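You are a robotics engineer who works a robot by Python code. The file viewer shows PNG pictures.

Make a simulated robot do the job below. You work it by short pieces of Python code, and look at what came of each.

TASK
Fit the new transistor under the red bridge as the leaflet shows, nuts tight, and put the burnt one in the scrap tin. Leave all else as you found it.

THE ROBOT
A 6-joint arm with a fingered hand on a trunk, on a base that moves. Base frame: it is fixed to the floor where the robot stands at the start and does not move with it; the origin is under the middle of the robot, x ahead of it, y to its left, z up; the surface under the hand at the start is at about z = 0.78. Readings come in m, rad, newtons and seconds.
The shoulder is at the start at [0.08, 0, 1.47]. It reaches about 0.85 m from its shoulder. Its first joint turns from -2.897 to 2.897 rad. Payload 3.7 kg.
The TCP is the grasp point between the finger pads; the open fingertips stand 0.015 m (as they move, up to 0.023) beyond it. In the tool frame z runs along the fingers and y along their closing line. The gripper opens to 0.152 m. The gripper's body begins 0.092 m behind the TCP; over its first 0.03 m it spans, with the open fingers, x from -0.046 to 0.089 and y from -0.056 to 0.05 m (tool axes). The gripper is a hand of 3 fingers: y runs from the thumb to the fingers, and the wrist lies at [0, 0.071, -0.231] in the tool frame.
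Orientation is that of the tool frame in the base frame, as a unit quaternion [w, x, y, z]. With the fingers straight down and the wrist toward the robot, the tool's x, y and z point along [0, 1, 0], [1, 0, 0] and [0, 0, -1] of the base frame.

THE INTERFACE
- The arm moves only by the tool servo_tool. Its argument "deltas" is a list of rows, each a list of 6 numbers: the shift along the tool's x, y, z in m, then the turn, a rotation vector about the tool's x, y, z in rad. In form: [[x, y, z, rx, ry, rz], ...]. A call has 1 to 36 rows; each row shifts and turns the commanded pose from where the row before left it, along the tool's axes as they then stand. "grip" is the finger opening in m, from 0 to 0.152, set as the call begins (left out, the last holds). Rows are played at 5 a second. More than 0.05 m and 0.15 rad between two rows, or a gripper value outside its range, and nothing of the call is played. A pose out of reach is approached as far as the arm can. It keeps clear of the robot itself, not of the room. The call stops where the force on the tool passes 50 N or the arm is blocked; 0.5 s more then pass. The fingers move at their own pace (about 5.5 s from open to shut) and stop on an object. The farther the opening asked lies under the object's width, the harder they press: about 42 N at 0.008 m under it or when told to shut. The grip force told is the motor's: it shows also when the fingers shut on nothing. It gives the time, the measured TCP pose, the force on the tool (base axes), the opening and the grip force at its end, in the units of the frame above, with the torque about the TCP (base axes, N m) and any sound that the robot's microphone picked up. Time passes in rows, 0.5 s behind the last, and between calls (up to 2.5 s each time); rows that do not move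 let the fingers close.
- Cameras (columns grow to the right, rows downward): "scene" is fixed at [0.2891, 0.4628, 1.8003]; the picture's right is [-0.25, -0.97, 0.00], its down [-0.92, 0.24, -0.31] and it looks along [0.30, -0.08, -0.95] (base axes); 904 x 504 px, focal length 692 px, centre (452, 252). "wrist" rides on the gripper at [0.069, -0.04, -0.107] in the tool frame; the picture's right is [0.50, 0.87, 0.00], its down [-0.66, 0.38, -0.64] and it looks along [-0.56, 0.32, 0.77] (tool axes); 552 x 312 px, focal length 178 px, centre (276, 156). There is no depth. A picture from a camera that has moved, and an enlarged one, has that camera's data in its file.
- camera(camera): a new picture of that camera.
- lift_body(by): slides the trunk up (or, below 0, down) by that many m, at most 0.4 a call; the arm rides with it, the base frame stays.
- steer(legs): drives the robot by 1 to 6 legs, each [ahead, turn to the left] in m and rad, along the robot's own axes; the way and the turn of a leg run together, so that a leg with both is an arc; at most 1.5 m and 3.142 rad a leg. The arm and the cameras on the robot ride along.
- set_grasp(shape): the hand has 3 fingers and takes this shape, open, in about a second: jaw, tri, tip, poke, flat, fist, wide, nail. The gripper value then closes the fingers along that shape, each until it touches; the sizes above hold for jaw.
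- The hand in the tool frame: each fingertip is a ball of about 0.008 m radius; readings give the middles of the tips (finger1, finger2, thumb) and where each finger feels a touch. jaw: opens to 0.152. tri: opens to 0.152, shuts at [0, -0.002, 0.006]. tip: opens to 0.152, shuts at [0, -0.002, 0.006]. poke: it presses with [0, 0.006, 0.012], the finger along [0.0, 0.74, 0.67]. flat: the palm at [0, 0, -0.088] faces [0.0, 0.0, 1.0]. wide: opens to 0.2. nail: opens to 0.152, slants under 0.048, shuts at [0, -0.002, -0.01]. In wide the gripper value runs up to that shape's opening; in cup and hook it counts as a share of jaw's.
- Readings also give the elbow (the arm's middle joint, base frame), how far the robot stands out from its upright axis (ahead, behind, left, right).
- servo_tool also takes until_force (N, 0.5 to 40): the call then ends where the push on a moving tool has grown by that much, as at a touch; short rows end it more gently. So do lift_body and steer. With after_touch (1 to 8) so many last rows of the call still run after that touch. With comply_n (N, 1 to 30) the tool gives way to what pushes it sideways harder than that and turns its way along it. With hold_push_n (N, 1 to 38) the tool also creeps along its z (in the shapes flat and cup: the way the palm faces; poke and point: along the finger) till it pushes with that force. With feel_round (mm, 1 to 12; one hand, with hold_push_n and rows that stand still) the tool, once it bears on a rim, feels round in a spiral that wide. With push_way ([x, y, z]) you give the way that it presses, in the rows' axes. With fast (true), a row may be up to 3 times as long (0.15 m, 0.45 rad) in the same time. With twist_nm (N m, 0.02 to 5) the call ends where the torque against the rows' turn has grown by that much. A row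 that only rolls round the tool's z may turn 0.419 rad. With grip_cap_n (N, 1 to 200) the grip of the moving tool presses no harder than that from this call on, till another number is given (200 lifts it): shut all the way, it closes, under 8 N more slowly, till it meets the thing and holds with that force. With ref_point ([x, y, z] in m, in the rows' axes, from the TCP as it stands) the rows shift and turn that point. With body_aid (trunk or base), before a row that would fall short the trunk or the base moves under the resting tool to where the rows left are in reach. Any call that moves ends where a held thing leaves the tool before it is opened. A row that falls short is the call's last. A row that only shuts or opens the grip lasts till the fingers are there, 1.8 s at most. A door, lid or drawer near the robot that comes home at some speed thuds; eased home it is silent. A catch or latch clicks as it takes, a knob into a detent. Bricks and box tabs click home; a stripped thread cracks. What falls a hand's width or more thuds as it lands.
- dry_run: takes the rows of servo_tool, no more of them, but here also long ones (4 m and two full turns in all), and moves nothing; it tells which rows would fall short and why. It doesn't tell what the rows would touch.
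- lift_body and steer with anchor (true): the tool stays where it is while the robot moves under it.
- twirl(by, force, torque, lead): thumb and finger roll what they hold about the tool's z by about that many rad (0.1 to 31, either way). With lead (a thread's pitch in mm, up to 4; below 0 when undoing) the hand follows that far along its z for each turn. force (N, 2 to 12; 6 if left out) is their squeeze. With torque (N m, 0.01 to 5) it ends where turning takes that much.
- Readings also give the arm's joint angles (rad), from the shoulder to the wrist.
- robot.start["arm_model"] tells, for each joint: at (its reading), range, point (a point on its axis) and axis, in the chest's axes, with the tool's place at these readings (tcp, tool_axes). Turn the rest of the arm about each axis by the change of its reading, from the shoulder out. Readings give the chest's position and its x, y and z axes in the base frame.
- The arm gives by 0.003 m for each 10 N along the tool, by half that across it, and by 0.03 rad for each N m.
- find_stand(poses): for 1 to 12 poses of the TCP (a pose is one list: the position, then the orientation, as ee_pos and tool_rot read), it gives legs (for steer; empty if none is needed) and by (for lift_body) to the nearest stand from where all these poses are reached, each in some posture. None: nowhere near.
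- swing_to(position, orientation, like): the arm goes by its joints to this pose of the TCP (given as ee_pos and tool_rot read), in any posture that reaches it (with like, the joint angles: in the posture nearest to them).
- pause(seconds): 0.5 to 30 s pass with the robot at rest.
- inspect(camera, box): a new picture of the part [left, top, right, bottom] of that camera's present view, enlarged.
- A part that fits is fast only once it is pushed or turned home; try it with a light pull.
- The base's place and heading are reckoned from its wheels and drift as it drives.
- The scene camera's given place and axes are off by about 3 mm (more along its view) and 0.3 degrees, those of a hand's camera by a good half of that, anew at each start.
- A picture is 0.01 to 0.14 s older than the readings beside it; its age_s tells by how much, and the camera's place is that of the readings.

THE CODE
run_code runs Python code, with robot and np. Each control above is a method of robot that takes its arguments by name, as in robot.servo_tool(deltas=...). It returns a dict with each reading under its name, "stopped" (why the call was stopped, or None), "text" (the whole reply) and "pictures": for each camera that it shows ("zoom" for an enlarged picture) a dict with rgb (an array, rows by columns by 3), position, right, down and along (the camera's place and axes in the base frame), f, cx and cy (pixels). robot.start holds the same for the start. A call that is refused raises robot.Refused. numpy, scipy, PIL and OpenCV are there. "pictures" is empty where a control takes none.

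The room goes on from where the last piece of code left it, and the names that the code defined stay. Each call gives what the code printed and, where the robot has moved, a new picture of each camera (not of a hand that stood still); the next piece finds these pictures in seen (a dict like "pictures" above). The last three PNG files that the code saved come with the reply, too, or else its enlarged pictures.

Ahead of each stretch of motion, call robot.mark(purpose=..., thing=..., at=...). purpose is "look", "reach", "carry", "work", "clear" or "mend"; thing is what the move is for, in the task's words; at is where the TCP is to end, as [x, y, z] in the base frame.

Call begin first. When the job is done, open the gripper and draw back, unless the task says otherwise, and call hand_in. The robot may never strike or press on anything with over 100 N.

Request:
begin()

```text
The code runs in /workdir/runs/start0.
t: 0.0
ee_pos: [0.4979, -0.0295, 0.8996]
tool_rot: [0.001, 0.707, 0.707, 0.0]
wrist_force: [0.2, 0.6, -0.1]
ft_torque: [0.03, -0.01, -0.02]
width: 0.1516
finger_force: 0.3
shape: jaw
fingertips: [[0.0725, 0.0421, 0.0059], [-0.0733, 0.0425, 0.0056], [0.0001, -0.0844, 0.0059]]
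joint angles: [0.061, 0.698, 0.0, 0.616, -0.042, -2.011, -0.065]
elbow: [0.3264, -0.0154, 1.2296]
trunk travel left (down, up): [-0.83, 0.01]
robot x, y, heading: [-0.0, -0.0007, 0.004]
stands out: [0.622, 0.268, 0.304, 0.304]
chest position: [0.0002, -0.0002, 1.4703]
chest axes: [[1.0, 0.0, 0.0], [0.0, 1.0, 0.0], [0.0, 0.0, 1.0]]
at 0 s; pictures: scene, wrist
```

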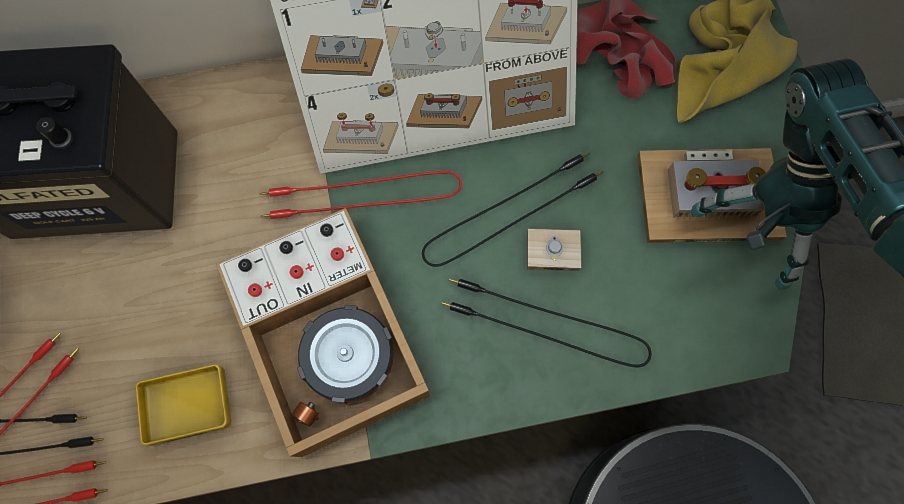

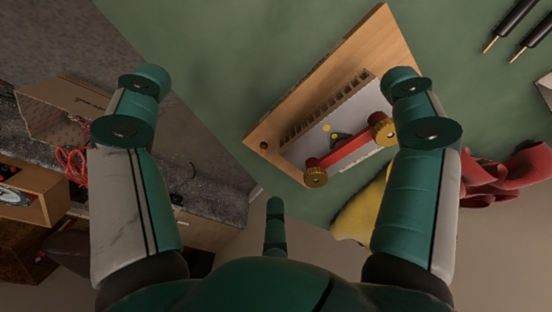

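```python
from PIL import Image
def sv(r,name,k='zoom'):
    p=r['pictures'][k]; Image.fromarray(p['rgb']).save(name); return p
print(robot.start.keys())
print(robot.start['arm_model'])
z1=sv(robot.inspect(camera='scene',box=[270,0,430,95]),'a.png')
z2=sv(robot.inspect(camera='scene',box=[380,0,580,135]),'b.png')
z3=sv(robot.inspect(camera='scene',box=[300,70,500,180]),'c.png')
print({k:(v if k!='rgb' else v.shape) for k,v in z1.items()})
```

```text
dict_keys(['stopped', 'text', 't', 'ee_pos', 'tool_rot', 'wrist_force', 'ft_torque', 'width', 'finger_force', 'shape', 'fingertips', 'joint angles', 'elbow', 'trunk travel left (down, up)', 'robot x, y, heading', 'stands out', 'chest position', 'chest axes', 'pictures', 'arm_model'])
{'at': [0.06021, 0.69796, 0.0, 0.6154, -0.04276, -2.0101, -0.0644], 'range': [[-2.86234, 2.86234], [-1.15192, 2.16421], [0.0, 0.0], [0.03491, 2.56563], [-2.86234, 2.86234], [-2.00713, 0.95993], [-3.00197, 3.00197]], 'point': [[0.0799, 0.0, 0.0983], [0.0799, 0.0, 0.0001], [0.1456, -0.004, -0.0784], [0.3257, -0.0148, -0.2389], [0.3976, -0.0192, -0.2941], [0.5694, -0.0295, -0.3394], [0.5244, -0.0295, -0.3931]], 'axis': [[0.0, 0.0, -1.0], [-0.0602, -0.9982, 0.0], [0.0, 0.0, 0.0], [-0.0602, -0.9982, 0.0], [0.9653, -0.0582, -0.2546], [-0.0493, -0.9979, 0.0413], [-0.6426, 0.0001, -0.7662]], 'slides': [False, False, False, False, False, False, False], 'tcp': [0.4988, -0.0295, -0.57], 'tool_axes': [[0.0, 1.0, 0.0], [1.0, 0.0, 0.0003], [0.0003, 0.0, -1.0]]}
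{'position': array([0.2891, 0.4628, 1.8003]), 'right': array([-0.2507, -0.9681,  0.    ]), 'down': array([-0.9207,  0.2384, -0.309 ]), 'along': array([ 0.2992, -0.0775, -0.951 ]), 'f': 3673.2, 'cx': 993.1, 'cy': 1336.9, 'age_s': 0.024, 'rgb': (504, 904, 3)}
at 0 s; pictures: a.png, b.png, c.png
```

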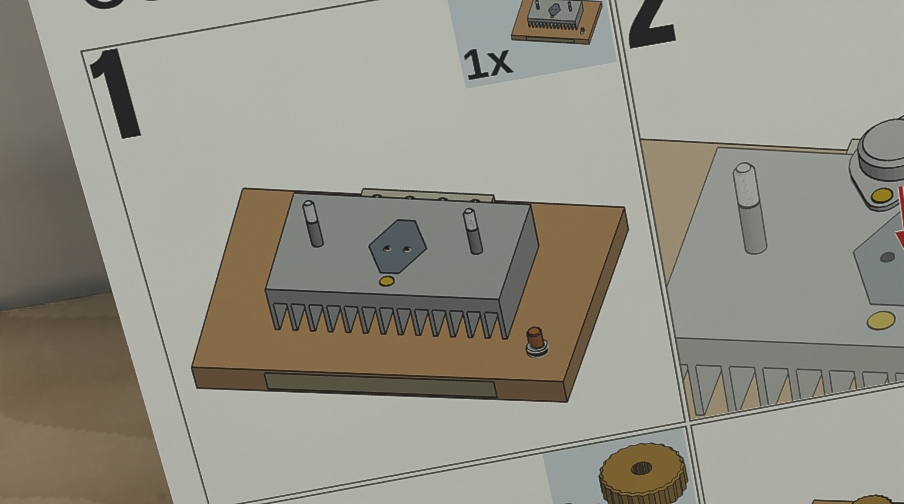

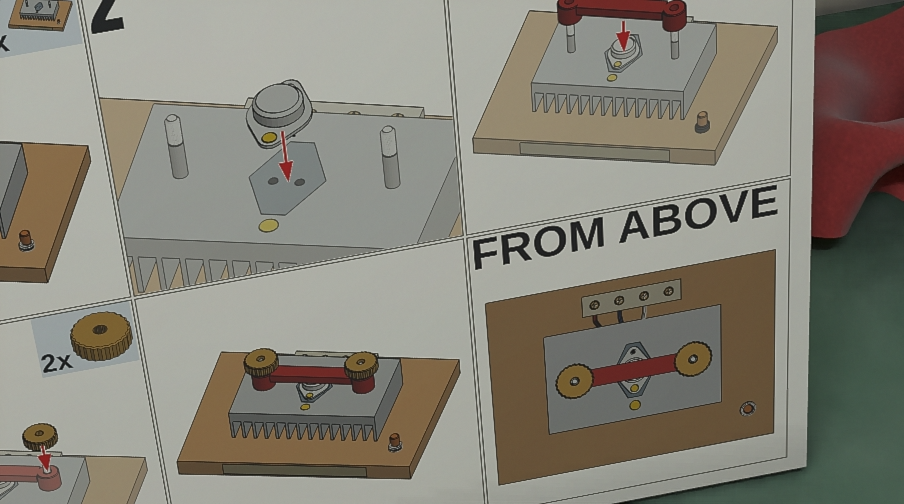

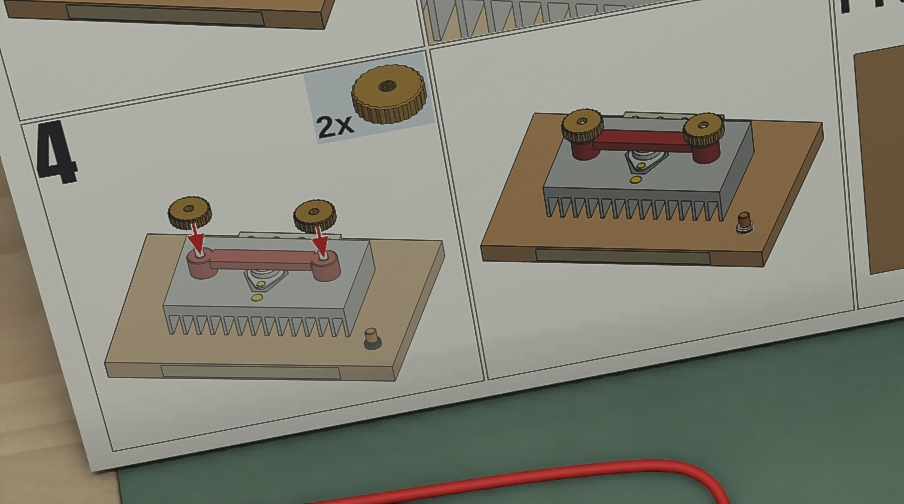

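```python
zs=sv(robot.inspect(camera='scene',box=[635,145,795,245]),'a.png')
zt=sv(robot.inspect(camera='scene',box=[505,220,605,276]),'b.png')
zw=sv(robot.inspect(camera='wrist',box=[260,90,420,200]),'c.png')
for z in (zs,zt,zw):print({k:(v if k!='rgb' else v.shape) for k,v in z.items()})
print({k:(v if k!='rgb' else v.shape) for k,v in robot.start['pictures']['wrist'].items()})
```

```text
{'position': array([0.2891, 0.4628, 1.8003]), 'right': array([-0.2507, -0.9681,  0.    ]), 'down': array([-0.9207,  0.2384, -0.309 ]), 'along': array([ 0.2992, -0.0775, -0.951 ]), 'f': 3489.5, 'cx': -873.5, 'cy': 539.3, 'age_s': 0.024, 'rgb': (504, 904, 3)}
{'position': array([0.2891, 0.4628, 1.8003]), 'right': array([-0.2507, -0.9681,  0.    ]), 'down': array([-0.9207,  0.2384, -0.309 ]), 'along': array([ 0.2992, -0.0775, -0.951 ]), 'f': 6231.3, 'cx': -475.0, 'cy': 288.0, 'age_s': 0.024, 'rgb': (504, 904, 3)}
{'position': array([0.4579, 0.0395, 1.0074]), 'right': array([8.664e-01, 4.996e-01, 2.000e-04]), 'down': array([ 0.3819, -0.6625,  0.6444]), 'along': array([ 0.3221, -0.5581, -0.7647]), 'f': 505.6, 'cx': 94.5, 'cy': 187.2, 'age_s': 0.043, 'rgb': (312, 552, 3)}
{'position': array([0.4579, 0.0395, 1.0074]), 'right': array([8.664e-01, 4.996e-01, 2.000e-04]), 'down': array([ 0.3819, -0.6625,  0.6444]), 'along': array([ 0.3221, -0.5581, -0.7647]), 'f': 178.3, 'cx': 276.0, 'cy': 156.0, 'age_s': 0.043, 'rgb': (312, 552, 3)}
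at 0 s; pictures: a.png, b.png, c.png
```

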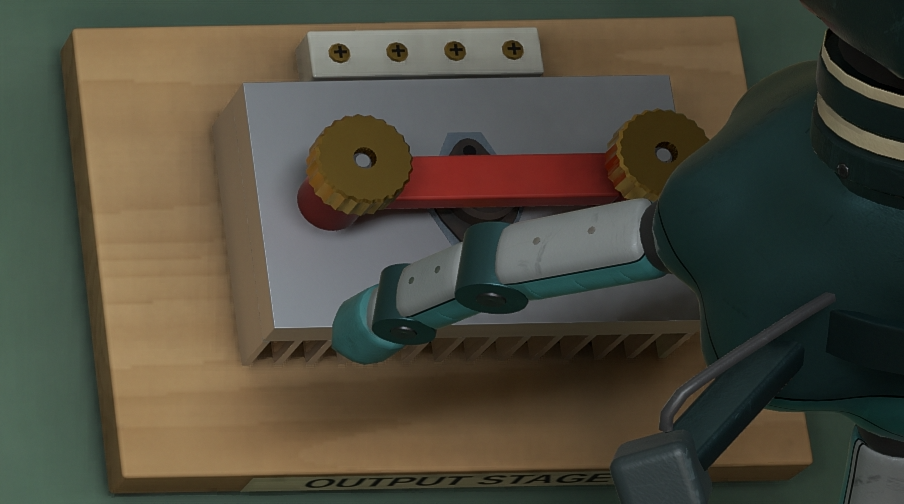

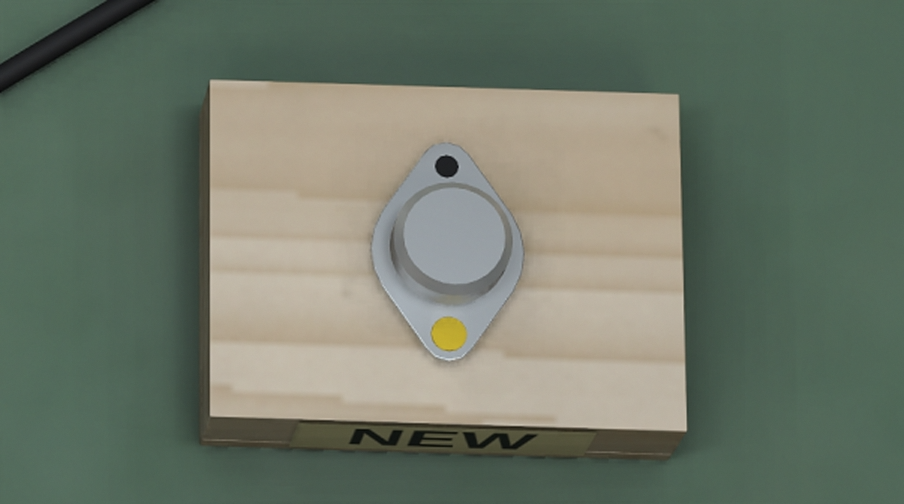

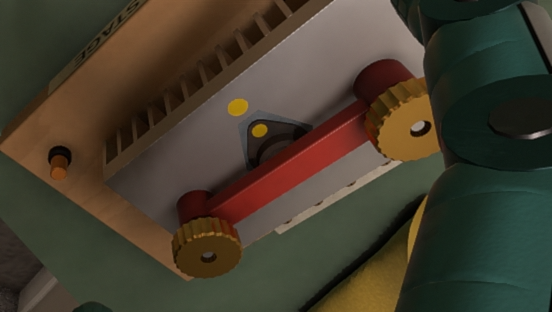

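```python
from scipy.spatial.transform import Rotation as Rot
np.set_printoptions(precision=4,suppress=True)
def ray(p,u,v):
    d=np.array(p['along'])+np.array(p['right'])*(u-p['cx'])/p['f']+np.array(p['down'])*(v-p['cy'])/p['f']
    return np.array(p['position']),d/np.linalg.norm(d)
def onz(p,u,v,z):
    o,d=ray(p,u,v); return o+d*(z-o[2])/d[2]
def tri(*obs):
    A=np.zeros((3,3));b=np.zeros(3);rs=[ray(*o) for o in obs]
    for o,d in rs:
        M=np.eye(3)-np.outer(d,d);A+=M;b+=M@o
    x=np.linalg.solve(A,b)
    return x,[round(float(np.linalg.norm(np.cross(x-o,d))),4) for o,d in rs]
def proj(p,X):
    d=np.array(X)-p['position'];z=d@p['along']
    return np.array([p['cx']+p['f']*(d@p['right'])/z,p['cy']+p['f']*(d@p['down'])/z])
print('nutL',tri((zs,365,158),(zw,420,128)))
print('nutR',tri((zs,666,152),(zw,208,257)))
print('board corner near right',tri((zs,812,463),(zw,0,148)))
w0=robot.start['pictures']['wrist'];s0=robot.start['pictures']['scene']
print('board corner near left',tri((zs,123,477),(w0,387,4)))
for z in (0.80,0.81,0.82): print('new',onz(zt,454,234,z))
print('block bottom',onz(zt,200,446,0.78),onz(zt,672,459,0.78))
for z in (0.795,0.80,0.805): print('block top',onz(zt,210,416,z),onz(zt,686,431,z))
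print('board bottom',onz(zs,111,493,0.78))
for z in (0.79,0.795,0.80): print('board top',onz(zs,123,477,z))
print('tin',[onz(s0,u,v,0.80) for u,v in [(137,382),(222,364),(230,425),(141,445)]])
Image.fromarray(robot.inspect(camera='scene',box=[120,350,250,460])['pictures']['zoom']['rgb']).save('a.png')
Image.fromarray(robot.inspect(camera='scene',box=[480,60,580,135])['pictures']['zoom']['rgb']).save('b.png')
Image.fromarray(robot.inspect(camera='scene',box=[385,10,485,80])['pictures']['zoom']['rgb']).save('c.png')
```

```text
nutL (array([0.6052, 0.009 , 0.8622]), [0.0034, 0.0034])
nutR (array([ 0.5909, -0.0871,  0.8495]), [0.0009, 0.0009])
board corner near right (array([ 0.4977, -0.1262,  0.7858]), [0.0045, 0.0045])
board corner near left (array([0.5426, 0.0875, 0.8072]), [0.0029, 0.0029])
new [0.5737 0.2266 0.8   ]
new [0.5708 0.229  0.81  ]
new [0.568  0.2314 0.82  ]
block bottom [0.5537 0.2752 0.78  ] [0.5313 0.1978 0.78  ]
block top [0.5545 0.2748 0.795 ] [0.5319 0.198  0.795 ]
block top [0.5532 0.2757 0.8   ] [0.5307 0.1993 0.8   ]
block top [0.5518 0.2767 0.805 ] [0.5294 0.2006 0.805 ]
board bottom [0.5484 0.0816 0.78  ]
board top [0.5499 0.08   0.79  ]
board top [0.5486 0.0819 0.795 ]
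board top [0.5473 0.0838 0.8   ]
tin [array([0.5274, 0.867 , 0.8   ]), array([0.5225, 0.7453, 0.8   ]), array([0.4346, 0.7473, 0.8   ]), array([0.4388, 0.8715, 0.8   ])]
at 0 s; pictures: a.png, b.png, c.png
```

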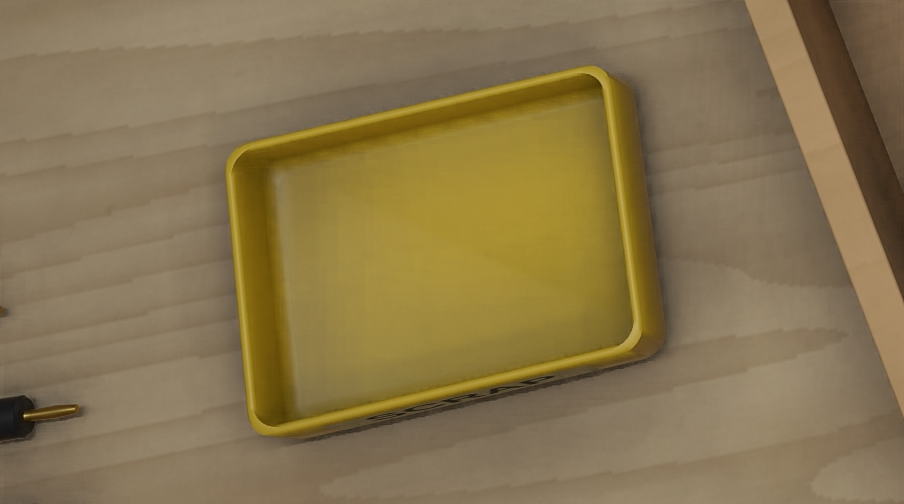

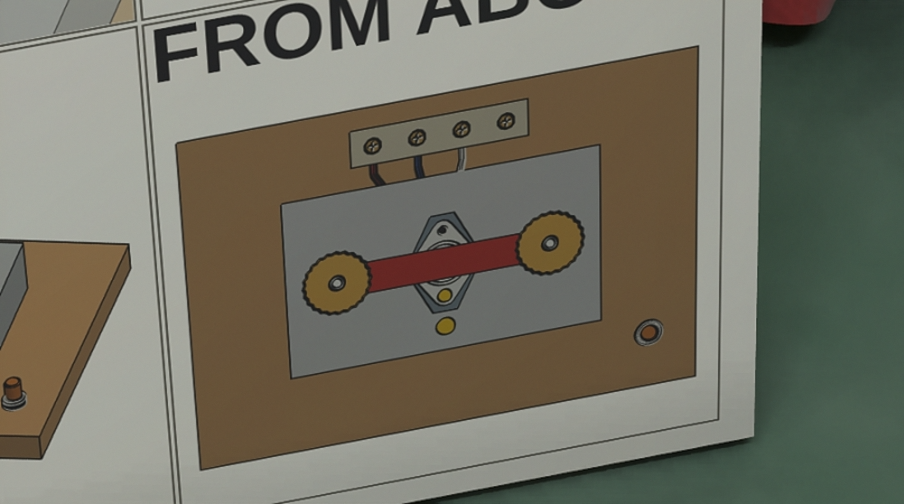

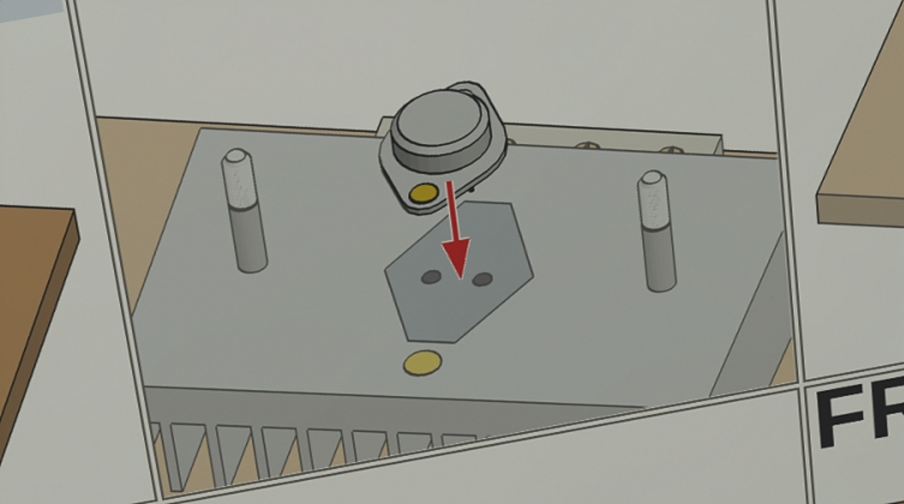

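```python
from scipy.optimize import least_squares
AM=robot.start['arm_model']
q0=np.array(AM['at']);PT=np.array(AM['point']);AX=np.array(AM['axis']);RG=np.array(AM['range'])
R0=np.array(AM['tool_axes']).T;T0=np.array(AM['tcp'])
def fk(q):
    R=np.eye(3);t=np.zeros(3)
    for i in range(7):
        if i==2: continue
        Ri=Rot.from_rotvec(AX[i]/np.linalg.norm(AX[i])*(q[i]-q0[i])).as_matrix()
        t=t+R@(PT[i]-Ri@PT[i]);R=R@Ri
    return R@T0+t,R@R0
def Rdown(yaw):
    c,s=np.cos(yaw),np.sin(yaw)
    return np.array([[-s,c,0],[c,s,0],[0,0,-1.]]).T   # tool y heading = yaw
def quat(R):
    x,y,z,w=Rot.from_matrix(R).as_quat();return [w,x,y,z]
def q2R(q): return Rot.from_quat([q[1],q[2],q[3],q[0]]).as_matrix()
IDX=[0,1,3,4,5,6]
def ik(p,R,base=(0,0,0),cz=1.47,seed=None):
    Rb=Rot.from_euler('z',base[2]).as_matrix()
    pl=Rb.T@(np.array(p)-[base[0],base[1],cz]);Rl=Rb.T@R
    def f(x):
        q=np.zeros(7);q[IDX]=x;t,Rr=fk(q)
        return np.r_[t-pl,0.3*Rot.from_matrix(Rr@Rl.T).as_rotvec()]
    s=(q0 if seed is None else np.array(seed))[IDX]
    s=np.clip(s,RG[IDX,0]+1e-3,RG[IDX,1]-1e-3)
    r=least_squares(f,s,bounds=(RG[IDX,0],RG[IDX,1]))
    q=np.zeros(7);q[IDX]=r.x
    return q,np.linalg.norm(r.fun)
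print('table edge',[onz(s0,u,v,0.78) for u,v in [(150,502),(371,458),(789,371),(803,270),(776,0)]])
print('base rim',[[onz(s0,u,v,z) for u,v in [(587,503),(700,427),(812,503)]] for z in (0.2,0.3,0.4)])
for yaw in (-14,46,106,166,-74,-134):
    R=Rdown(np.radians(yaw))
    ps=[[0.608,0.0,0.85],[0.588,-0.085,0.85],[0.588,-0.085,0.92],[0.57,0.23,0.81]]
    a=robot.find_stand(poses=[p+quat(R) for p in ps])
    b=robot.find_stand(poses=[p+quat(R) for p in ps+[[0.48,0.80,0.81]]])
    print(yaw,a['text'],'|',b['text'])
```

```text
table edge [array([0.3622, 0.8765, 0.78  ]), array([0.3425, 0.5672, 0.78  ]), array([ 0.3083, -0.0531,  0.78  ]), array([ 0.4467, -0.1352,  0.78  ]), array([ 0.9181, -0.2883,  0.78  ])]
base rim [[array([0.1635, 0.1921, 0.2   ]), array([ 0.2529, -0.1032,  0.2   ]), array([ 0.0408, -0.2815,  0.2   ])], [array([0.1713, 0.209 , 0.3   ]), array([ 0.2551, -0.0679,  0.3   ]), array([ 0.0564, -0.235 ,  0.3   ])], [array([0.1792, 0.2259, 0.4   ]), array([ 0.2574, -0.0325,  0.4   ]), array([ 0.0719, -0.1885,  0.4   ])]]
-14 legs: None
by: None | legs: None
by: None
46 legs: None
by: None | legs: None
by: None
106 legs: [[0.0, 1.107], [0.1677, 0.0], [0.0, -1.107]]
by: -0.2 | legs: None
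by: None
166 legs: [[0.0, 1.25], [0.2372, 0.0], [0.0, -1.25]]
by: -0.3 | legs: None
by: None
-74 legs: None
by: None | legs: None
by: None
-134 legs: [[0.075, 0.0]]
by: -0.2 | legs: [[0.0, 1.326], [0.3092, 0.0], [0.0, -1.588]]
by: -0.3
at 0 s; pictures: scene, wrist
```

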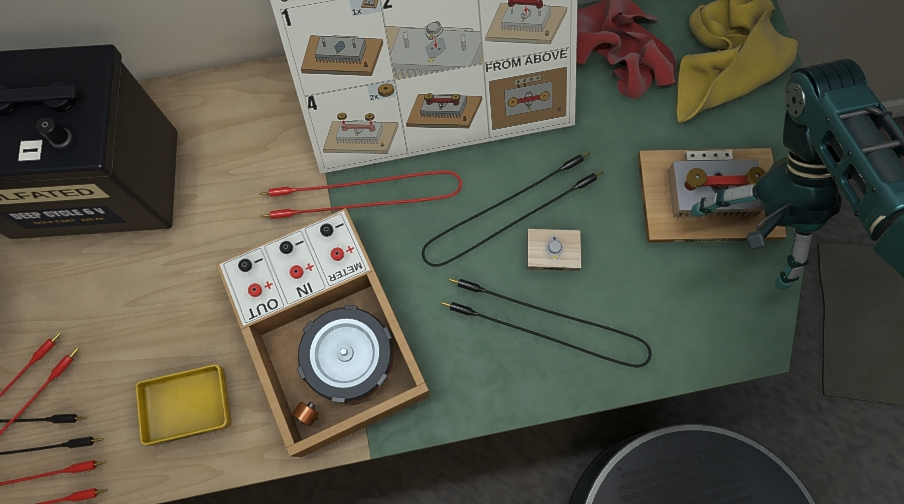

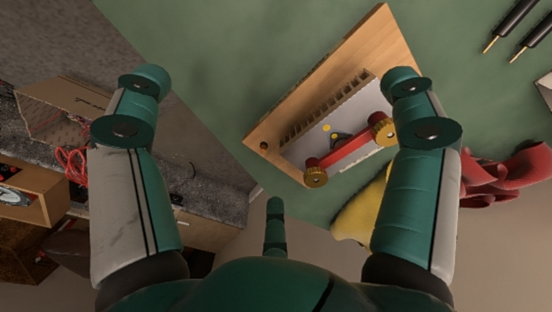

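```python
def bestik(p,R,base,cz,seeds=None):
    out=[]
    for s5 in (-1.5,0,1.5):
        for s6 in (-1.2,0.3):
            for s7 in (-2.5,0,2.5):
                s=q0.copy();s[4]=s5;s[5]=s6;s[6]=s7
                q,e=ik(p,R,base,cz,s)
                if e<1e-3 and not any(np.abs(q-o).max()<0.05 for o in out): out.append(q)
    return out
for base in [(0,0,0),(0.075,0,0),(0.075,0.3,-0.26)]:
  for cz in (1.3,1.17):
    for yaw in (-74,-104,-134,166,106):
        print(base,cz,yaw,[np.round(q,2).tolist() for q in bestik([0.588,-0.085,0.85],Rdown(np.radians(yaw)),base,cz)])
```

```text
(0, 0, 0) 1.3 -74 [[0.28, 0.89, 0.0, 0.69, 0.62, -1.93, 1.13]]
(0, 0, 0) 1.3 -104 [[0.3, 0.72, 0.0, 1.04, 0.71, -1.75, 1.65]]
(0, 0, 0) 1.3 -134 [[0.29, 0.59, 0.0, 1.29, 0.61, -1.52, 2.13]]
(0, 0, 0) 1.3 166 []
(0, 0, 0) 1.3 106 [[0.03, 0.62, 0.0, 1.22, -0.66, -1.59, -1.99]]
(0, 0, 0) 1.17 -74 []
(0, 0, 0) 1.17 -104 []
(0, 0, 0) 1.17 -134 [[0.29, 0.73, 0.0, 1.53, 0.63, -1.83, 2.36]]
(0, 0, 0) 1.17 166 []
(0, 0, 0) 1.17 106 [[0.03, 0.76, 0.0, 1.47, -0.7, -1.89, -2.23]]
(0.075, 0, 0) 1.3 -74 []
(0.075, 0, 0) 1.3 -104 [[0.35, 0.48, 0.0, 1.48, 0.75, -1.94, 1.75]]
(0.075, 0, 0) 1.3 -134 [[0.34, 0.37, 0.0, 1.66, 0.63, -1.67, 2.18]]
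(0.075, 0, 0) 1.3 166 []
(0.075, 0, 0) 1.3 106 [[0.04, 0.39, 0.0, 1.63, -0.67, -1.72, -2.1]]
(0.075, 0, 0) 1.17 -74 []
(0.075, 0, 0) 1.17 -104 []
(0.075, 0, 0) 1.17 -134 [[0.34, 0.57, 0.0, 1.88, 0.7, -2.0, 2.45]]
(0.075, 0, 0) 1.17 166 []
(0.075, 0, 0) 1.17 106 []
(0.075, 0.3, -0.26) 1.3 -74 []
(0.075, 0.3, -0.26) 1.3 -104 []
(0.075, 0.3, -0.26) 1.3 -134 [[0.56, 1.1, 0.0, 0.24, 0.71, -1.42, 1.38]]
(0.075, 0.3, -0.26) 1.3 166 [[0.5, 0.68, 0.0, 1.11, 0.35, -1.18, 2.6]]
(0.075, 0.3, -0.26) 1.3 106 [[0.36, 0.7, 0.0, 1.07, -0.44, -1.22, -2.44]]
(0.075, 0.3, -0.26) 1.17 -74 []
(0.075, 0.3, -0.26) 1.17 -104 []
(0.075, 0.3, -0.26) 1.17 -134 [[0.56, 1.02, 0.0, 0.9, 0.74, -1.87, 1.77]]
(0.075, 0.3, -0.26) 1.17 166 [[0.5, 0.81, 0.0, 1.37, 0.32, -1.55, 2.73]]
(0.075, 0.3, -0.26) 1.17 106 [[0.36, 0.82, 0.0, 1.34, -0.41, -1.58, -2.6]]
at 0 s; pictures: none, as the robot has not moved
```

```python
import cv2
S={'r':robot.start}
def upd(r,show=True):
    S['r']=r
    if show:
        print('t',r['t'],'pos',np.array(r['ee_pos']),'yaw/tilt',yawtilt(r),'F',r['wrist_force'],'T',r['ft_torque'],'w',r['width'],'ff',r['finger_force'],'stop',r['stopped'])
    return r
def yawtilt(r):
    R=q2R(r['tool_rot']);return np.round([np.degrees(np.arctan2(R[1,1],R[0,1])),np.degrees(R[0,2]),np.degrees(R[1,2])],2)
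def cur(): return np.array(S['r']['ee_pos'],float),q2R(S['r']['tool_rot'])
def rows_from(poses,p,R):
    rows=[]
    for pn,Rn in poses:
        rows.append(np.r_[R.T@(pn-p),Rot.from_matrix(R.T@Rn).as_rotvec()].tolist());p,R=pn,Rn
    return rows
def path(wps,Rt=None,v=0.025,w=0.11,nmin=3,blend=0.02,start=None):
    p,R=start if start is not None else cur()
    if Rt is None: Rt=R
    P=[p]+[np.array(x,float) for x in wps];pts=[P[0]]
    for i in range(1,len(P)-1):
        a,b,c=P[i-1],P[i],P[i+1];la,lc=np.linalg.norm(a-b),np.linalg.norm(c-b)
        d=min(blend,la*0.5,lc*0.5);A=b+(a-b)/la*d;C=b+(c-b)/lc*d
        for t in np.linspace(0,1,12): pts.append((1-t)**2*A+2*t*(1-t)*b+t*t*C)
    pts.append(P[-1]);pts=np.array(pts)
    s=np.r_[0,np.cumsum(np.linalg.norm(np.diff(pts,axis=0),axis=1))];L=s[-1]
    rv=Rot.from_matrix(R.T@Rt).as_rotvec()
    n=int(max(nmin,np.ceil(1.3*L/v),np.ceil(1.3*np.linalg.norm(rv)/w)))
    tt=(np.arange(n)+0.5)/n;vel=np.minimum(1,np.minimum(tt,1-tt)/0.22);u=np.cumsum(vel)/vel.sum()
    poses=[(np.array([np.interp(x*L,s,pts[:,k]) for k in range(3)]),R@Rot.from_rotvec(rv*x).as_matrix()) for x in u]
    return rows_from(poses,p,R)
Z6=[0.,0,0,0,0,0]
a=onz(zs,365,158,0.853);b=onz(zs,666,152,0.853);print(a,b,np.linalg.norm(a-b),np.degrees(np.arctan2(*(a-b)[1::-1]))-90)
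a=onz(zs,74,29,0.797);b=onz(zs,735,16,0.797);print(a,b,np.linalg.norm(a-b),np.degrees(np.arctan2(*(a-b)[1::-1]))-90)
a=onz(zt,446,166,0.802);b=onz(zt,448.5,333,0.802);print(a,b,np.linalg.norm(a-b),np.degrees(np.arctan2(*(a-b)[1::-1])))
YAW=np.radians(-133.3)
rows=path([[0.565,-0.025,0.935]],Rdown(YAW),w=0.14)
print(len(rows),robot.dry_run(deltas=rows)['text'])
# top view map
xs=np.linspace(0.9,0.25,650);ys=np.linspace(0.6,-0.3,900)
X,Y=np.meshgrid(xs,ys,indexing='ij');D=np.stack([X,Y,np.full_like(X,0.78)],-1)-s0['position']
zz=D@s0['along'];U=s0['cx']+s0['f']*(D@s0['right'])/zz;V=s0['cy']+s0['f']*(D@s0['down'])/zz
im=cv2.remap(s0['rgb'],U.astype('f4'),V.astype('f4'),cv2.INTER_LINEAR)
for x in np.arange(0.3,0.9,0.1):
    r=int((0.9-x)*1000);cv2.line(im,(0,r),(899,r),(255,255,255),1);cv2.putText(im,'%.1f'%x,(2,r-2),0,0.5,(255,255,0))
for y in np.arange(-0.2,0.6,0.1):
    c=int((0.6-y)*1000);cv2.line(im,(c,0),(c,649),(255,255,255),1);cv2.putText(im,'%.1f'%y,(c+2,640),0,0.5,(255,255,0))
Image.fromarray(im).save('a.png')
```

```text
[0.6101 0.001  0.853 ] [ 0.5896 -0.086   0.853 ] 0.08937420519021662 -13.276508404268967
[0.6942 0.0472 0.797 ] [ 0.6459 -0.1577  0.797 ] 0.21051845983517747 -13.276956660383647
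[0.5851 0.2248 0.802 ] [0.5566 0.2332 0.802 ] 0.0297161322547085 -16.323196220294953
22 every row is in reach
fingertips at the last pose, as now bent (base frame): [[0.59, -0.106, 0.929], [0.484, -0.006, 0.93], [0.624, 0.036, 0.93]]
at 0 s; pictures: scene, wrist, a.png
```

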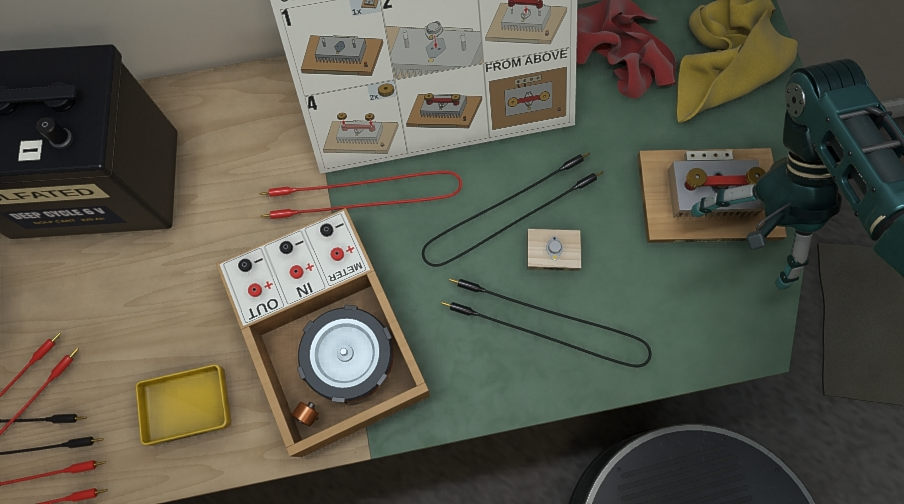

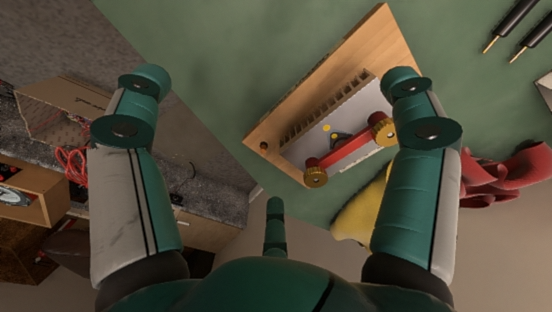

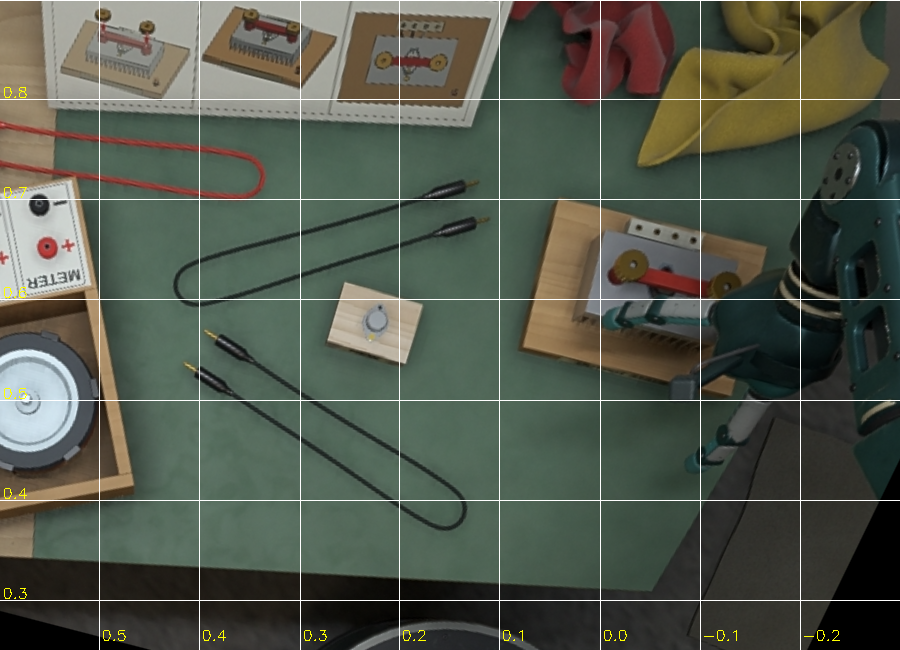

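```python
robot.mark(purpose='reach',thing='left nut',at=[0.609,0.002,0.85])
upd(robot.set_grasp(shape='nail'))
r=upd(robot.servo_tool(deltas=path([[0.575,-0.02,0.925]],Rdown(YAW),w=0.14),grip=0.046))
print(r['text']);print(r['pictures'].keys())
r=upd(robot.lift_body(by=-0.14,anchor=True))
print(r['text'])
```

```text
t 0.9 pos [ 0.4979 -0.0295  0.8996] yaw/tilt [ 0.    0.08 -0.08] F [-0.1, 0.0, -0.4] T [0.04, -0.03, -0.04] w 0.1516 ff 0.0 stop None
t 5.6 pos [ 0.5765 -0.0193  0.9268] yaw/tilt [-133.07   -0.24    0.34] F [-0.1, -0.1, -0.7] T [0.01, -0.03, 0.0] w 0.0448 ff 0.1 stop None
t: 5.6
ee_pos: [0.5765, -0.0193, 0.9268]
tool_rot: [-0.002, 0.93, -0.367, -0.003]
wrist_force: [-0.1, -0.1, -0.7]
ft_torque: [0.01, -0.03, 0.0]
width: 0.0448
finger_force: 0.1
shape: nail
fingertips: [[0.0274, 0.0163, -0.0101], [-0.0273, 0.0165, -0.0102], [0.0003, -0.0311, -0.0095]]
joint angles: [0.161, 0.49, 0.0, 1.108, 0.607, -1.23, 2.065]
elbow: [0.2698, -0.0311, 1.1875]
joints allow a turn about the tool's z of: [0.698, -0.873]
trunk travel left (down, up): [-0.83, 0.01]
robot x, y, heading: [-0.0, -0.0007, 0.004]
stands out: [0.684, 0.268, 0.304, 0.304]
chest position: [0.0001, -0.0002, 1.4703]
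chest axes: [[1.0, 0.0, 0.0], [0.0, 1.0, 0.0], [0.0, 0.0, 1.0]]
dict_keys([])
t 8.2 pos [ 0.5762 -0.0197  0.9282] yaw/tilt [-133.54   -0.13    0.3 ] F [0.8, -0.4, 0.7] T [-0.03, 0.05, 0.01] w 0.0448 ff 0.1 stop None
t: 8.2
ee_pos: [0.5762, -0.0197, 0.9282]
tool_rot: [-0.002, 0.929, -0.371, -0.002]
wrist_force: [0.8, -0.4, 0.7]
ft_torque: [-0.03, 0.05, 0.01]
width: 0.0448
finger_force: 0.1
shape: nail
fingertips: [[0.0274, 0.0163, -0.0101], [-0.0273, 0.0165, -0.0102], [0.0003, -0.0311, -0.0095]]
joint angles: [0.161, 0.552, 0.0, 1.534, 0.565, -1.634, 2.342]
elbow: [0.2862, -0.0308, 1.061]
trunk travel left (down, up): [-0.69, 0.15]
robot x, y, heading: [-0.0, -0.0007, 0.004]
stands out: [0.684, 0.268, 0.304, 0.304]
chest position: [0.0003, -0.0006, 1.3312]
chest axes: [[1.0, 0.0, -0.0001], [0.0, 1.0, 0.0], [0.0001, 0.0, 1.0]]
at 8 s; pictures: scene, wrist
```

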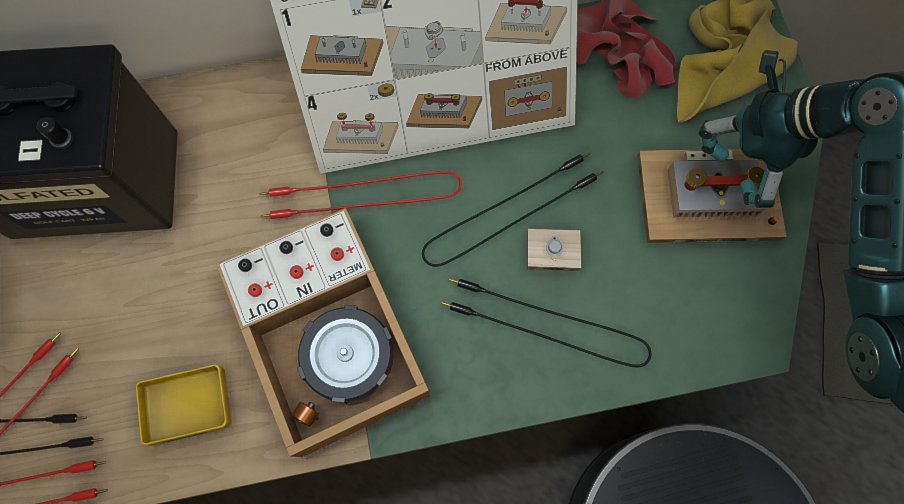

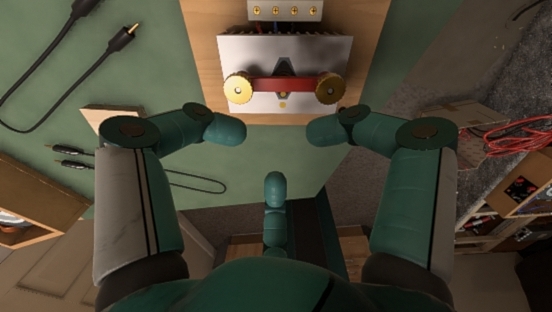

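```python
def zoom(cam,box,name=None,up=None):
    p=robot.inspect(camera=cam,box=[int(round(b)) for b in box])['pictures']['zoom']
    if up is None: up=2 if cam=='wrist' else 1
    p=dict(p)
    if up!=1:
        p['rgb']=cv2.resize(p['rgb'],None,fx=up,fy=up,interpolation=cv2.INTER_CUBIC)
        p['f']*=up;p['cx']*=up;p['cy']*=up
    p['ee']=cur();p['tips']=np.array(S['r']['fingertips']);p['cam']=cam
    if name: Image.fromarray(p['rgb']).save(name)
    return p
w1=zoom('wrist',[190,15,380,122],'a.png')
w1f=zoom('wrist',[180,100,380,213],'b.png')
s1=zoom('scene',[635,125,815,245],'c.png')
```

```text
at 8 s; pictures: a.png, b.png, c.png
```

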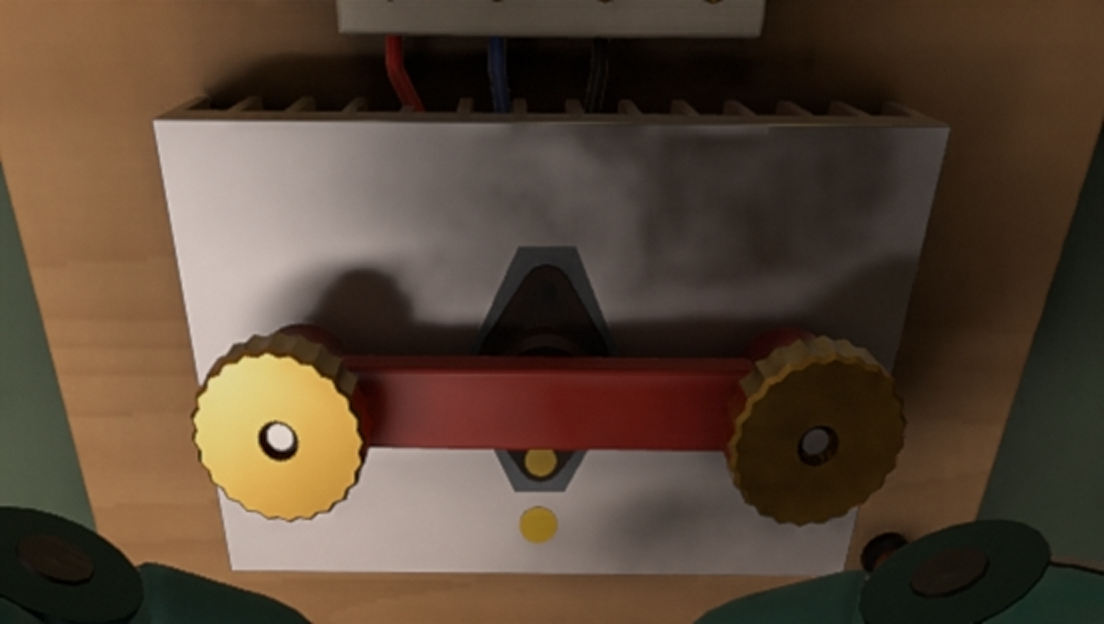

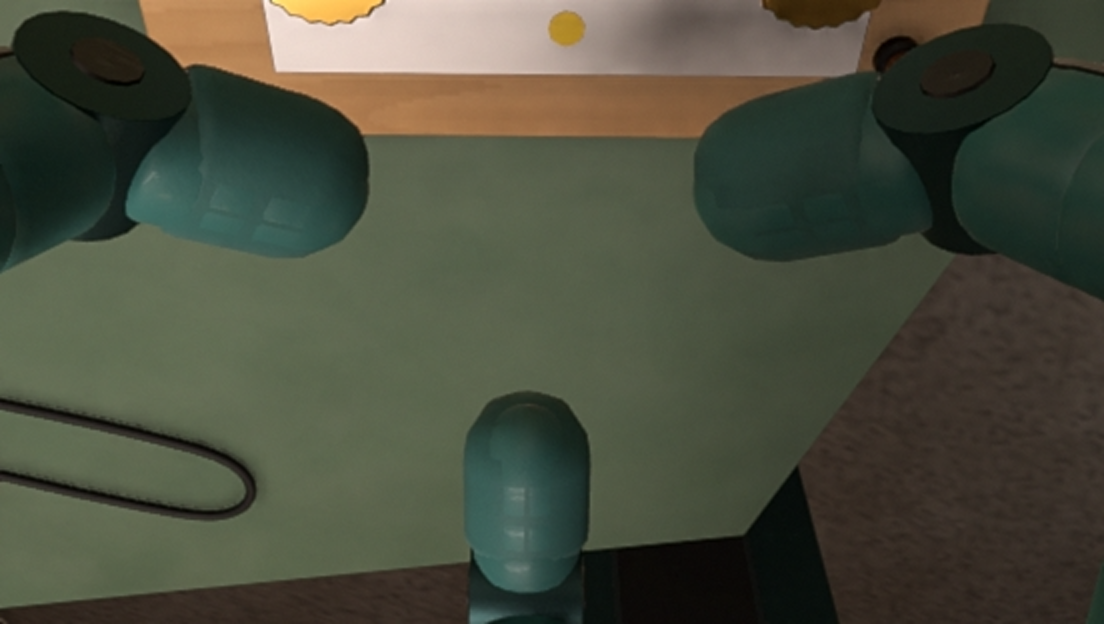

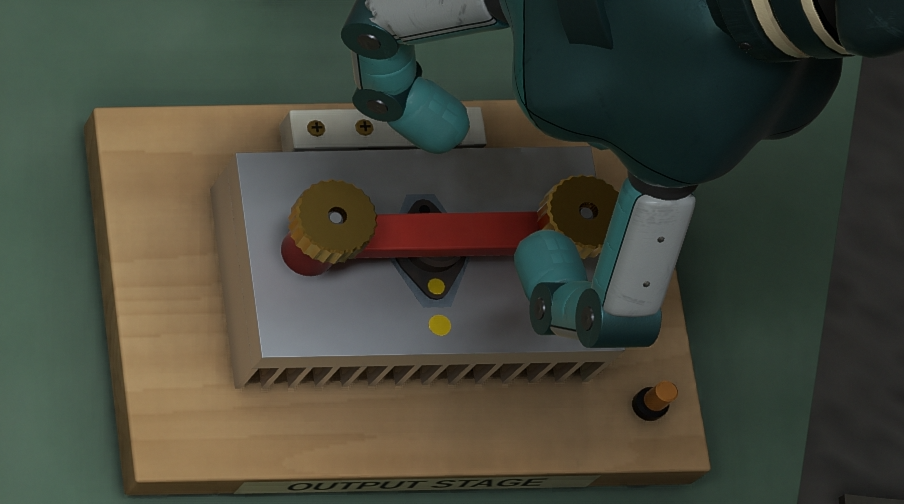

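```python
st=(np.array(robot.start['ee_pos']),q2R(robot.start['tool_rot']))
for p in (zw,w0): p['ee']=st;p['cam']='wrist'
for p in (zs,zt,s0): p['cam']='scene'
OBS=[]
def add(p,sig=1.5,**k):
    for n,uv in k.items(): OBS.append((p,n,np.array(uv,float),sig))
add(zw,1.0,nL=(420,128),nR=(208,257),dot=(238,107),tdot=(260,131),sNR=(103,182),lamp=(59,173))
add(w1,nL=(278,440),nR=(818,445),dot=(538.5,524),tdot=(540,461),sFL=(154,121),sFR=(949,127),sNL=(232,570),sNR=(846,574))
add(s1,1.0,nL=(338,215.5),nR=(589,210.5),dot=(440,325),tdot=(436,286.5),sFL=(236,153),sFR=(591,147),sNL=(261,357),lamp=(666,391))
CAL={'wrist':np.zeros(6),'scene':np.zeros(6),'k':np.zeros(2)}
def fix(p,c=None):
    c=CAL[p['cam']] if c is None else c
    M=np.array([p['right'],p['down'],p['along']]).T
    M2=M@Rot.from_rotvec(c[3:]).as_matrix()
    return dict(position=p['position']+M@c[:3],right=M2[:,0],down=M2[:,1],along=M2[:,2],f=p['f'],cx=p['cx'],cy=p['cy'])
def projk(p,X,k):
    d=np.array(X)-p['position'];z=d@p['along'];x=(d@p['right'])/z;y=(d@p['down'])/z;g=1+k*(x*x+y*y)
    return np.array([p['cx']+p['f']*x*g,p['cy']+p['f']*y*g])
LEVEL=[('nL','nR'),('dot','sFL'),('dot','sFR'),('dot','sNL'),('dot','sNR')]
KNOWN={}
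def ba(ksig=1e-5,verbose=True):
    names=sorted({o[1] for o in OBS})
    X0=[]
    for n in names:
        ob=[(o[0],*o[2]) for o in OBS if o[1]==n]
        X0.append(KNOWN[n][0] if n in KNOWN else tri(*ob)[0])
    def f(x):
        c={'wrist':x[:6],'scene':x[6:12]};k={'wrist':x[12],'scene':x[13]};P=dict(zip(names,x[14:].reshape(-1,3)))
        r=[(projk(fix(p,c[p['cam']]),P[n],k[p['cam']])-uv)/s for p,n,uv,s in OBS]
        r+=[x[:3]/0.0017,x[3:6]/0.003,x[6:9]/[0.003,0.003,0.006],x[9:12]/0.005,x[12:14]/ksig]
        r+=[[(P[a][2]-P[b][2])/0.0002] for a,b in LEVEL if a in P and b in P]
        r+=[(P[n]-KNOWN[n][0])/KNOWN[n][1] for n in KNOWN if n in P]
        return np.concatenate(r)
    s=least_squares(f,np.r_[np.zeros(14),np.ravel(X0)],x_scale=1e-3)
    x=s.x;P=dict(zip(names,x[14:].reshape(-1,3)))
    print('cost',s.cost,'wrist',x[:6],'scene',x[6:12],'k',x[12:14])
    if verbose:
        for n in names: print(n,P[n],[np.round(s.fun[2*i:2*i+2]*o[3],1).tolist() for i,o in enumerate(OBS) if o[1]==n])
    CAL['wrist']=x[:6];CAL['scene']=x[6:12];CAL['k']=x[12:14]
    return P
P=ba(0.1);P=ba()
p_,R_=w1f['ee']
for t in w1f['tips']: print(proj(w1f,p_+R_@t),proj(fix(w1f),p_+R_@t),proj(s1,p_+R_@t),proj(fix(s1),p_+R_@t))
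```

```text
cost 5.021100164859877 wrist [-0.      0.0016  0.0013 -0.0009 -0.0007 -0.0022] scene [-0.001   0.0008 -0.0006 -0.004  -0.0009  0.0045] k [ 0.0019 -0.008 ]
dot [ 0.5612 -0.0255  0.832 ] [[-0.5, -0.3], [0.3, -0.8], [-0.4, 0.2]]
lamp [ 0.5213 -0.1051  0.8132] [[0.7, -0.0], [0.3, 0.3]]
nL [0.5998 0.0106 0.8653] [[-0.2, 0.1], [0.6, 0.6], [-0.8, -0.7]]
nR [ 0.5788 -0.0753  0.8653] [[0.5, -0.1], [0.4, -0.0], [0.0, 0.3]]
sFL [0.6435 0.0213 0.8319] [[-0.3, 0.1], [0.3, -0.0]]
sFR [ 0.6126 -0.105   0.832 ] [[0.1, -0.1], [-0.1, 0.2]]
sNL [0.566  0.0406 0.832 ] [[-0.5, -0.1], [0.4, 0.1]]
sNR [ 0.5349 -0.0868  0.8319] [[-0.2, 1.1], [-0.8, 0.3]]
tdot [ 0.5749 -0.0286  0.8346] [[-0.1, -0.6], [-0.1, 0.1], [0.3, -0.5]]
cost 5.119948441872956 wrist [ 0.      0.0018  0.0016 -0.0012 -0.0007 -0.0022] scene [-0.0011  0.0009 -0.0011 -0.0038 -0.0003  0.0044] k [ 0. -0.]
dot [ 0.561  -0.0256  0.8326] [[-0.5, -0.3], [0.3, -0.7], [-0.5, 0.2]]
lamp [ 0.5211 -0.1044  0.8146] [[0.6, -0.0], [0.3, 0.3]]
nL [0.5996 0.0105 0.8658] [[-0.2, 0.1], [0.6, 0.5], [-0.8, -0.5]]
nR [ 0.5786 -0.0752  0.8658] [[0.5, -0.1], [0.4, -0.0], [0.1, 0.3]]
sFL [0.6432 0.0211 0.8326] [[-0.3, -0.0], [0.3, 0.0]]
sFR [ 0.6124 -0.1048  0.8326] [[-0.0, -0.1], [0.0, 0.1]]
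sNL [0.5658 0.0403 0.8326] [[-0.5, -0.1], [0.4, 0.1]]
sNR [ 0.5348 -0.0866  0.8326] [[-0.2, 1.1], [-0.8, 0.3]]
tdot [ 0.5747 -0.0286  0.8353] [[-0.1, -0.6], [0.0, 0.1], [0.2, -0.5]]
[751.1734 199.0494] [754.8143 180.9536] [601.7934 140.0978] [603.5753 120.6397]
[521.9883 466.8387] [521.9487 454.7724] [540.7252 275.394 ] [542.9307 256.1402]
[287.5559 194.4581] [284.8514 175.3473] [434.2097 142.5312] [436.0654 123.8141]
at 8 s; pictures: none, as the robot has not moved
```

```python
r=robot.inspect(camera='wrist',box=[205,60,295,111]);print(r['text']);print(r.keys())
r=robot.camera(camera='wrist');print(r['text'])
print(w1['position'],r['pictures']['wrist']['position'])
p_,R_=st
CT=R_.T@(w0['position']-p_);CR=R_.T@np.array([w0['right'],w0['down'],w0['along']]).T
print(CT,CR)
def pose_from_cam(p):
    M=np.array([p['right'],p['down'],p['along']]).T
    R=Rot.from_matrix(M@CR.T).as_matrix();return p['position']-R@CT,R
print(pose_from_cam(w1),cur())
```

```text
6.12 times; it has an f, cx and cy of its own
dict_keys(['stopped', 'text', '6.12 times; it has an f, cx and cy of its own', 'pictures'])
taken
[ 0.654  -0.0407  1.0349] [ 0.654  -0.0407  1.0349]
[ 0.0688 -0.0398 -0.108 ] [[ 0.4996 -0.6634 -0.557 ]
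 [ 0.8664  0.3828  0.321 ]
 [ 0.0003 -0.6429  0.7659]]
(array([ 0.5762, -0.0217,  0.9273]), array([[ 0.7257, -0.688 , -0.0038],
       [-0.688 , -0.7257,  0.0048],
       [-0.006 , -0.0009, -1.    ]])) (array([ 0.5762, -0.0197,  0.9282]), array([[ 0.7249, -0.6889, -0.0022],
       [-0.6888, -0.7249,  0.0052],
       [-0.0052, -0.0022, -1.    ]]))
at 8 s; pictures: 033_zoom.png
```

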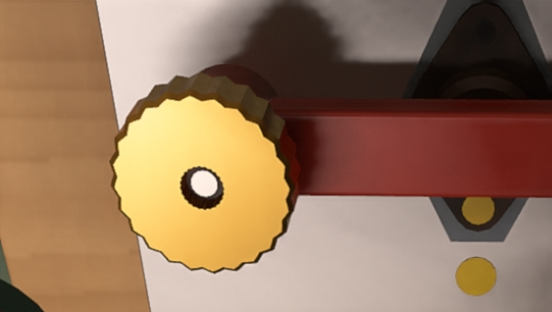

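```python
CT=np.array([0.0690,-0.0398,-0.1074])
for p in (w1,w1f): p['ee']=pose_from_cam(p)
W=fix(w1);Sc=fix(s1)
nL,nR=P['nL'].copy(),P['nR'].copy();C=(nL+nR)/2;eb=(nL-nR);eb[2]=0;eb/=np.linalg.norm(eb);ea=np.array([eb[1],-eb[0],0])
print('axes',ea,eb,np.degrees(np.arctan2(ea[1],ea[0])))
def loc(X): return np.array([(X-C)@ea,(X-C)@eb,X[2]])
for uv in [(195,430),(363,450),(290,521),(270,354)]: print('nut rim',np.linalg.norm(onz(W,*uv,nL[2])-nL))
for t in (0.007,0.008,0.009,0.01): print(t,proj(W,nL+ea*0.014-[0,0,t]),proj(Sc,nL-ea*0.014-[0,0,t]))
for z in (0.852,0.854,0.856,0.858):
    print(z,'bar top near',loc(onz(W,540,448,z))[0],loc(onz(Sc,440,251,z))[0],'far',loc(onz(W,540,371,z))[0],loc(onz(Sc,440,213.5,z))[0])
for z in (0.844,0.846,0.848,0.85): print(z,'bar bottom',loc(onz(W,540,356,z))[0],loc(onz(Sc,440,258,z))[0])
p_,R_=w1f['ee']
for t in w1f['tips']: print(proj(w1f,p_+R_@t),proj(fix(w1f),p_+R_@t),proj(fix(s1),p_+R_@t))
s1b=zoom('scene',[675,160,745,200],'a.png')
w1b=zoom('wrist',[210,60,300,111],'b.png')
```

```text
axes [ 0.9712 -0.2381  0.    ] [0.2381 0.9712 0.    ] -13.777131791370136
nut rim 0.013467482148274238
nut rim 0.013773020175997715
nut rim 0.013842399208326653
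nut rim 0.0134643220427356
0.007 [274.3747 336.9463] [335.4939 259.8085]
0.008 [275.4445 335.1299] [334.5376 260.9337]
0.009 [276.5046 333.33  ] [333.5831 262.0569]
0.01 [277.555  331.5465] [332.6303 263.1779]
0.852 bar top near -0.0060337582008280315 -0.008324539198807138 far 0.007064684120218164 0.006075573776536305
0.854 bar top near -0.005283615907619959 -0.009172131999340747 far 0.007671601262840362 0.0051976361970722754
0.856 bar top near -0.0045334736144118865 -0.010019724799874332 far 0.008278518405462669 0.00431969861760803
0.858 bar top near -0.0037833313212038144 -0.010867317600408037 far 0.008885435548084866 0.0034417610381440008
0.844 bar bottom 0.007154744531784753 -0.007631136809907938
0.846 bar bottom 0.007735285179090461 -0.008473093900150374
0.848 bar bottom 0.008315825826396167 -0.00931505099039301
0.85 bar bottom 0.008896366473701876 -0.010157008080635433
[766.809 194.514] [770.6823 176.3818] [608.5412 119.7595]
[534.6536 463.6942] [534.7544 451.6206] [548.2404 255.2062]
[303.1331 190.1785] [300.6462 171.0468] [441.0895 123.1574]
at 8 s; pictures: a.png, b.png
```

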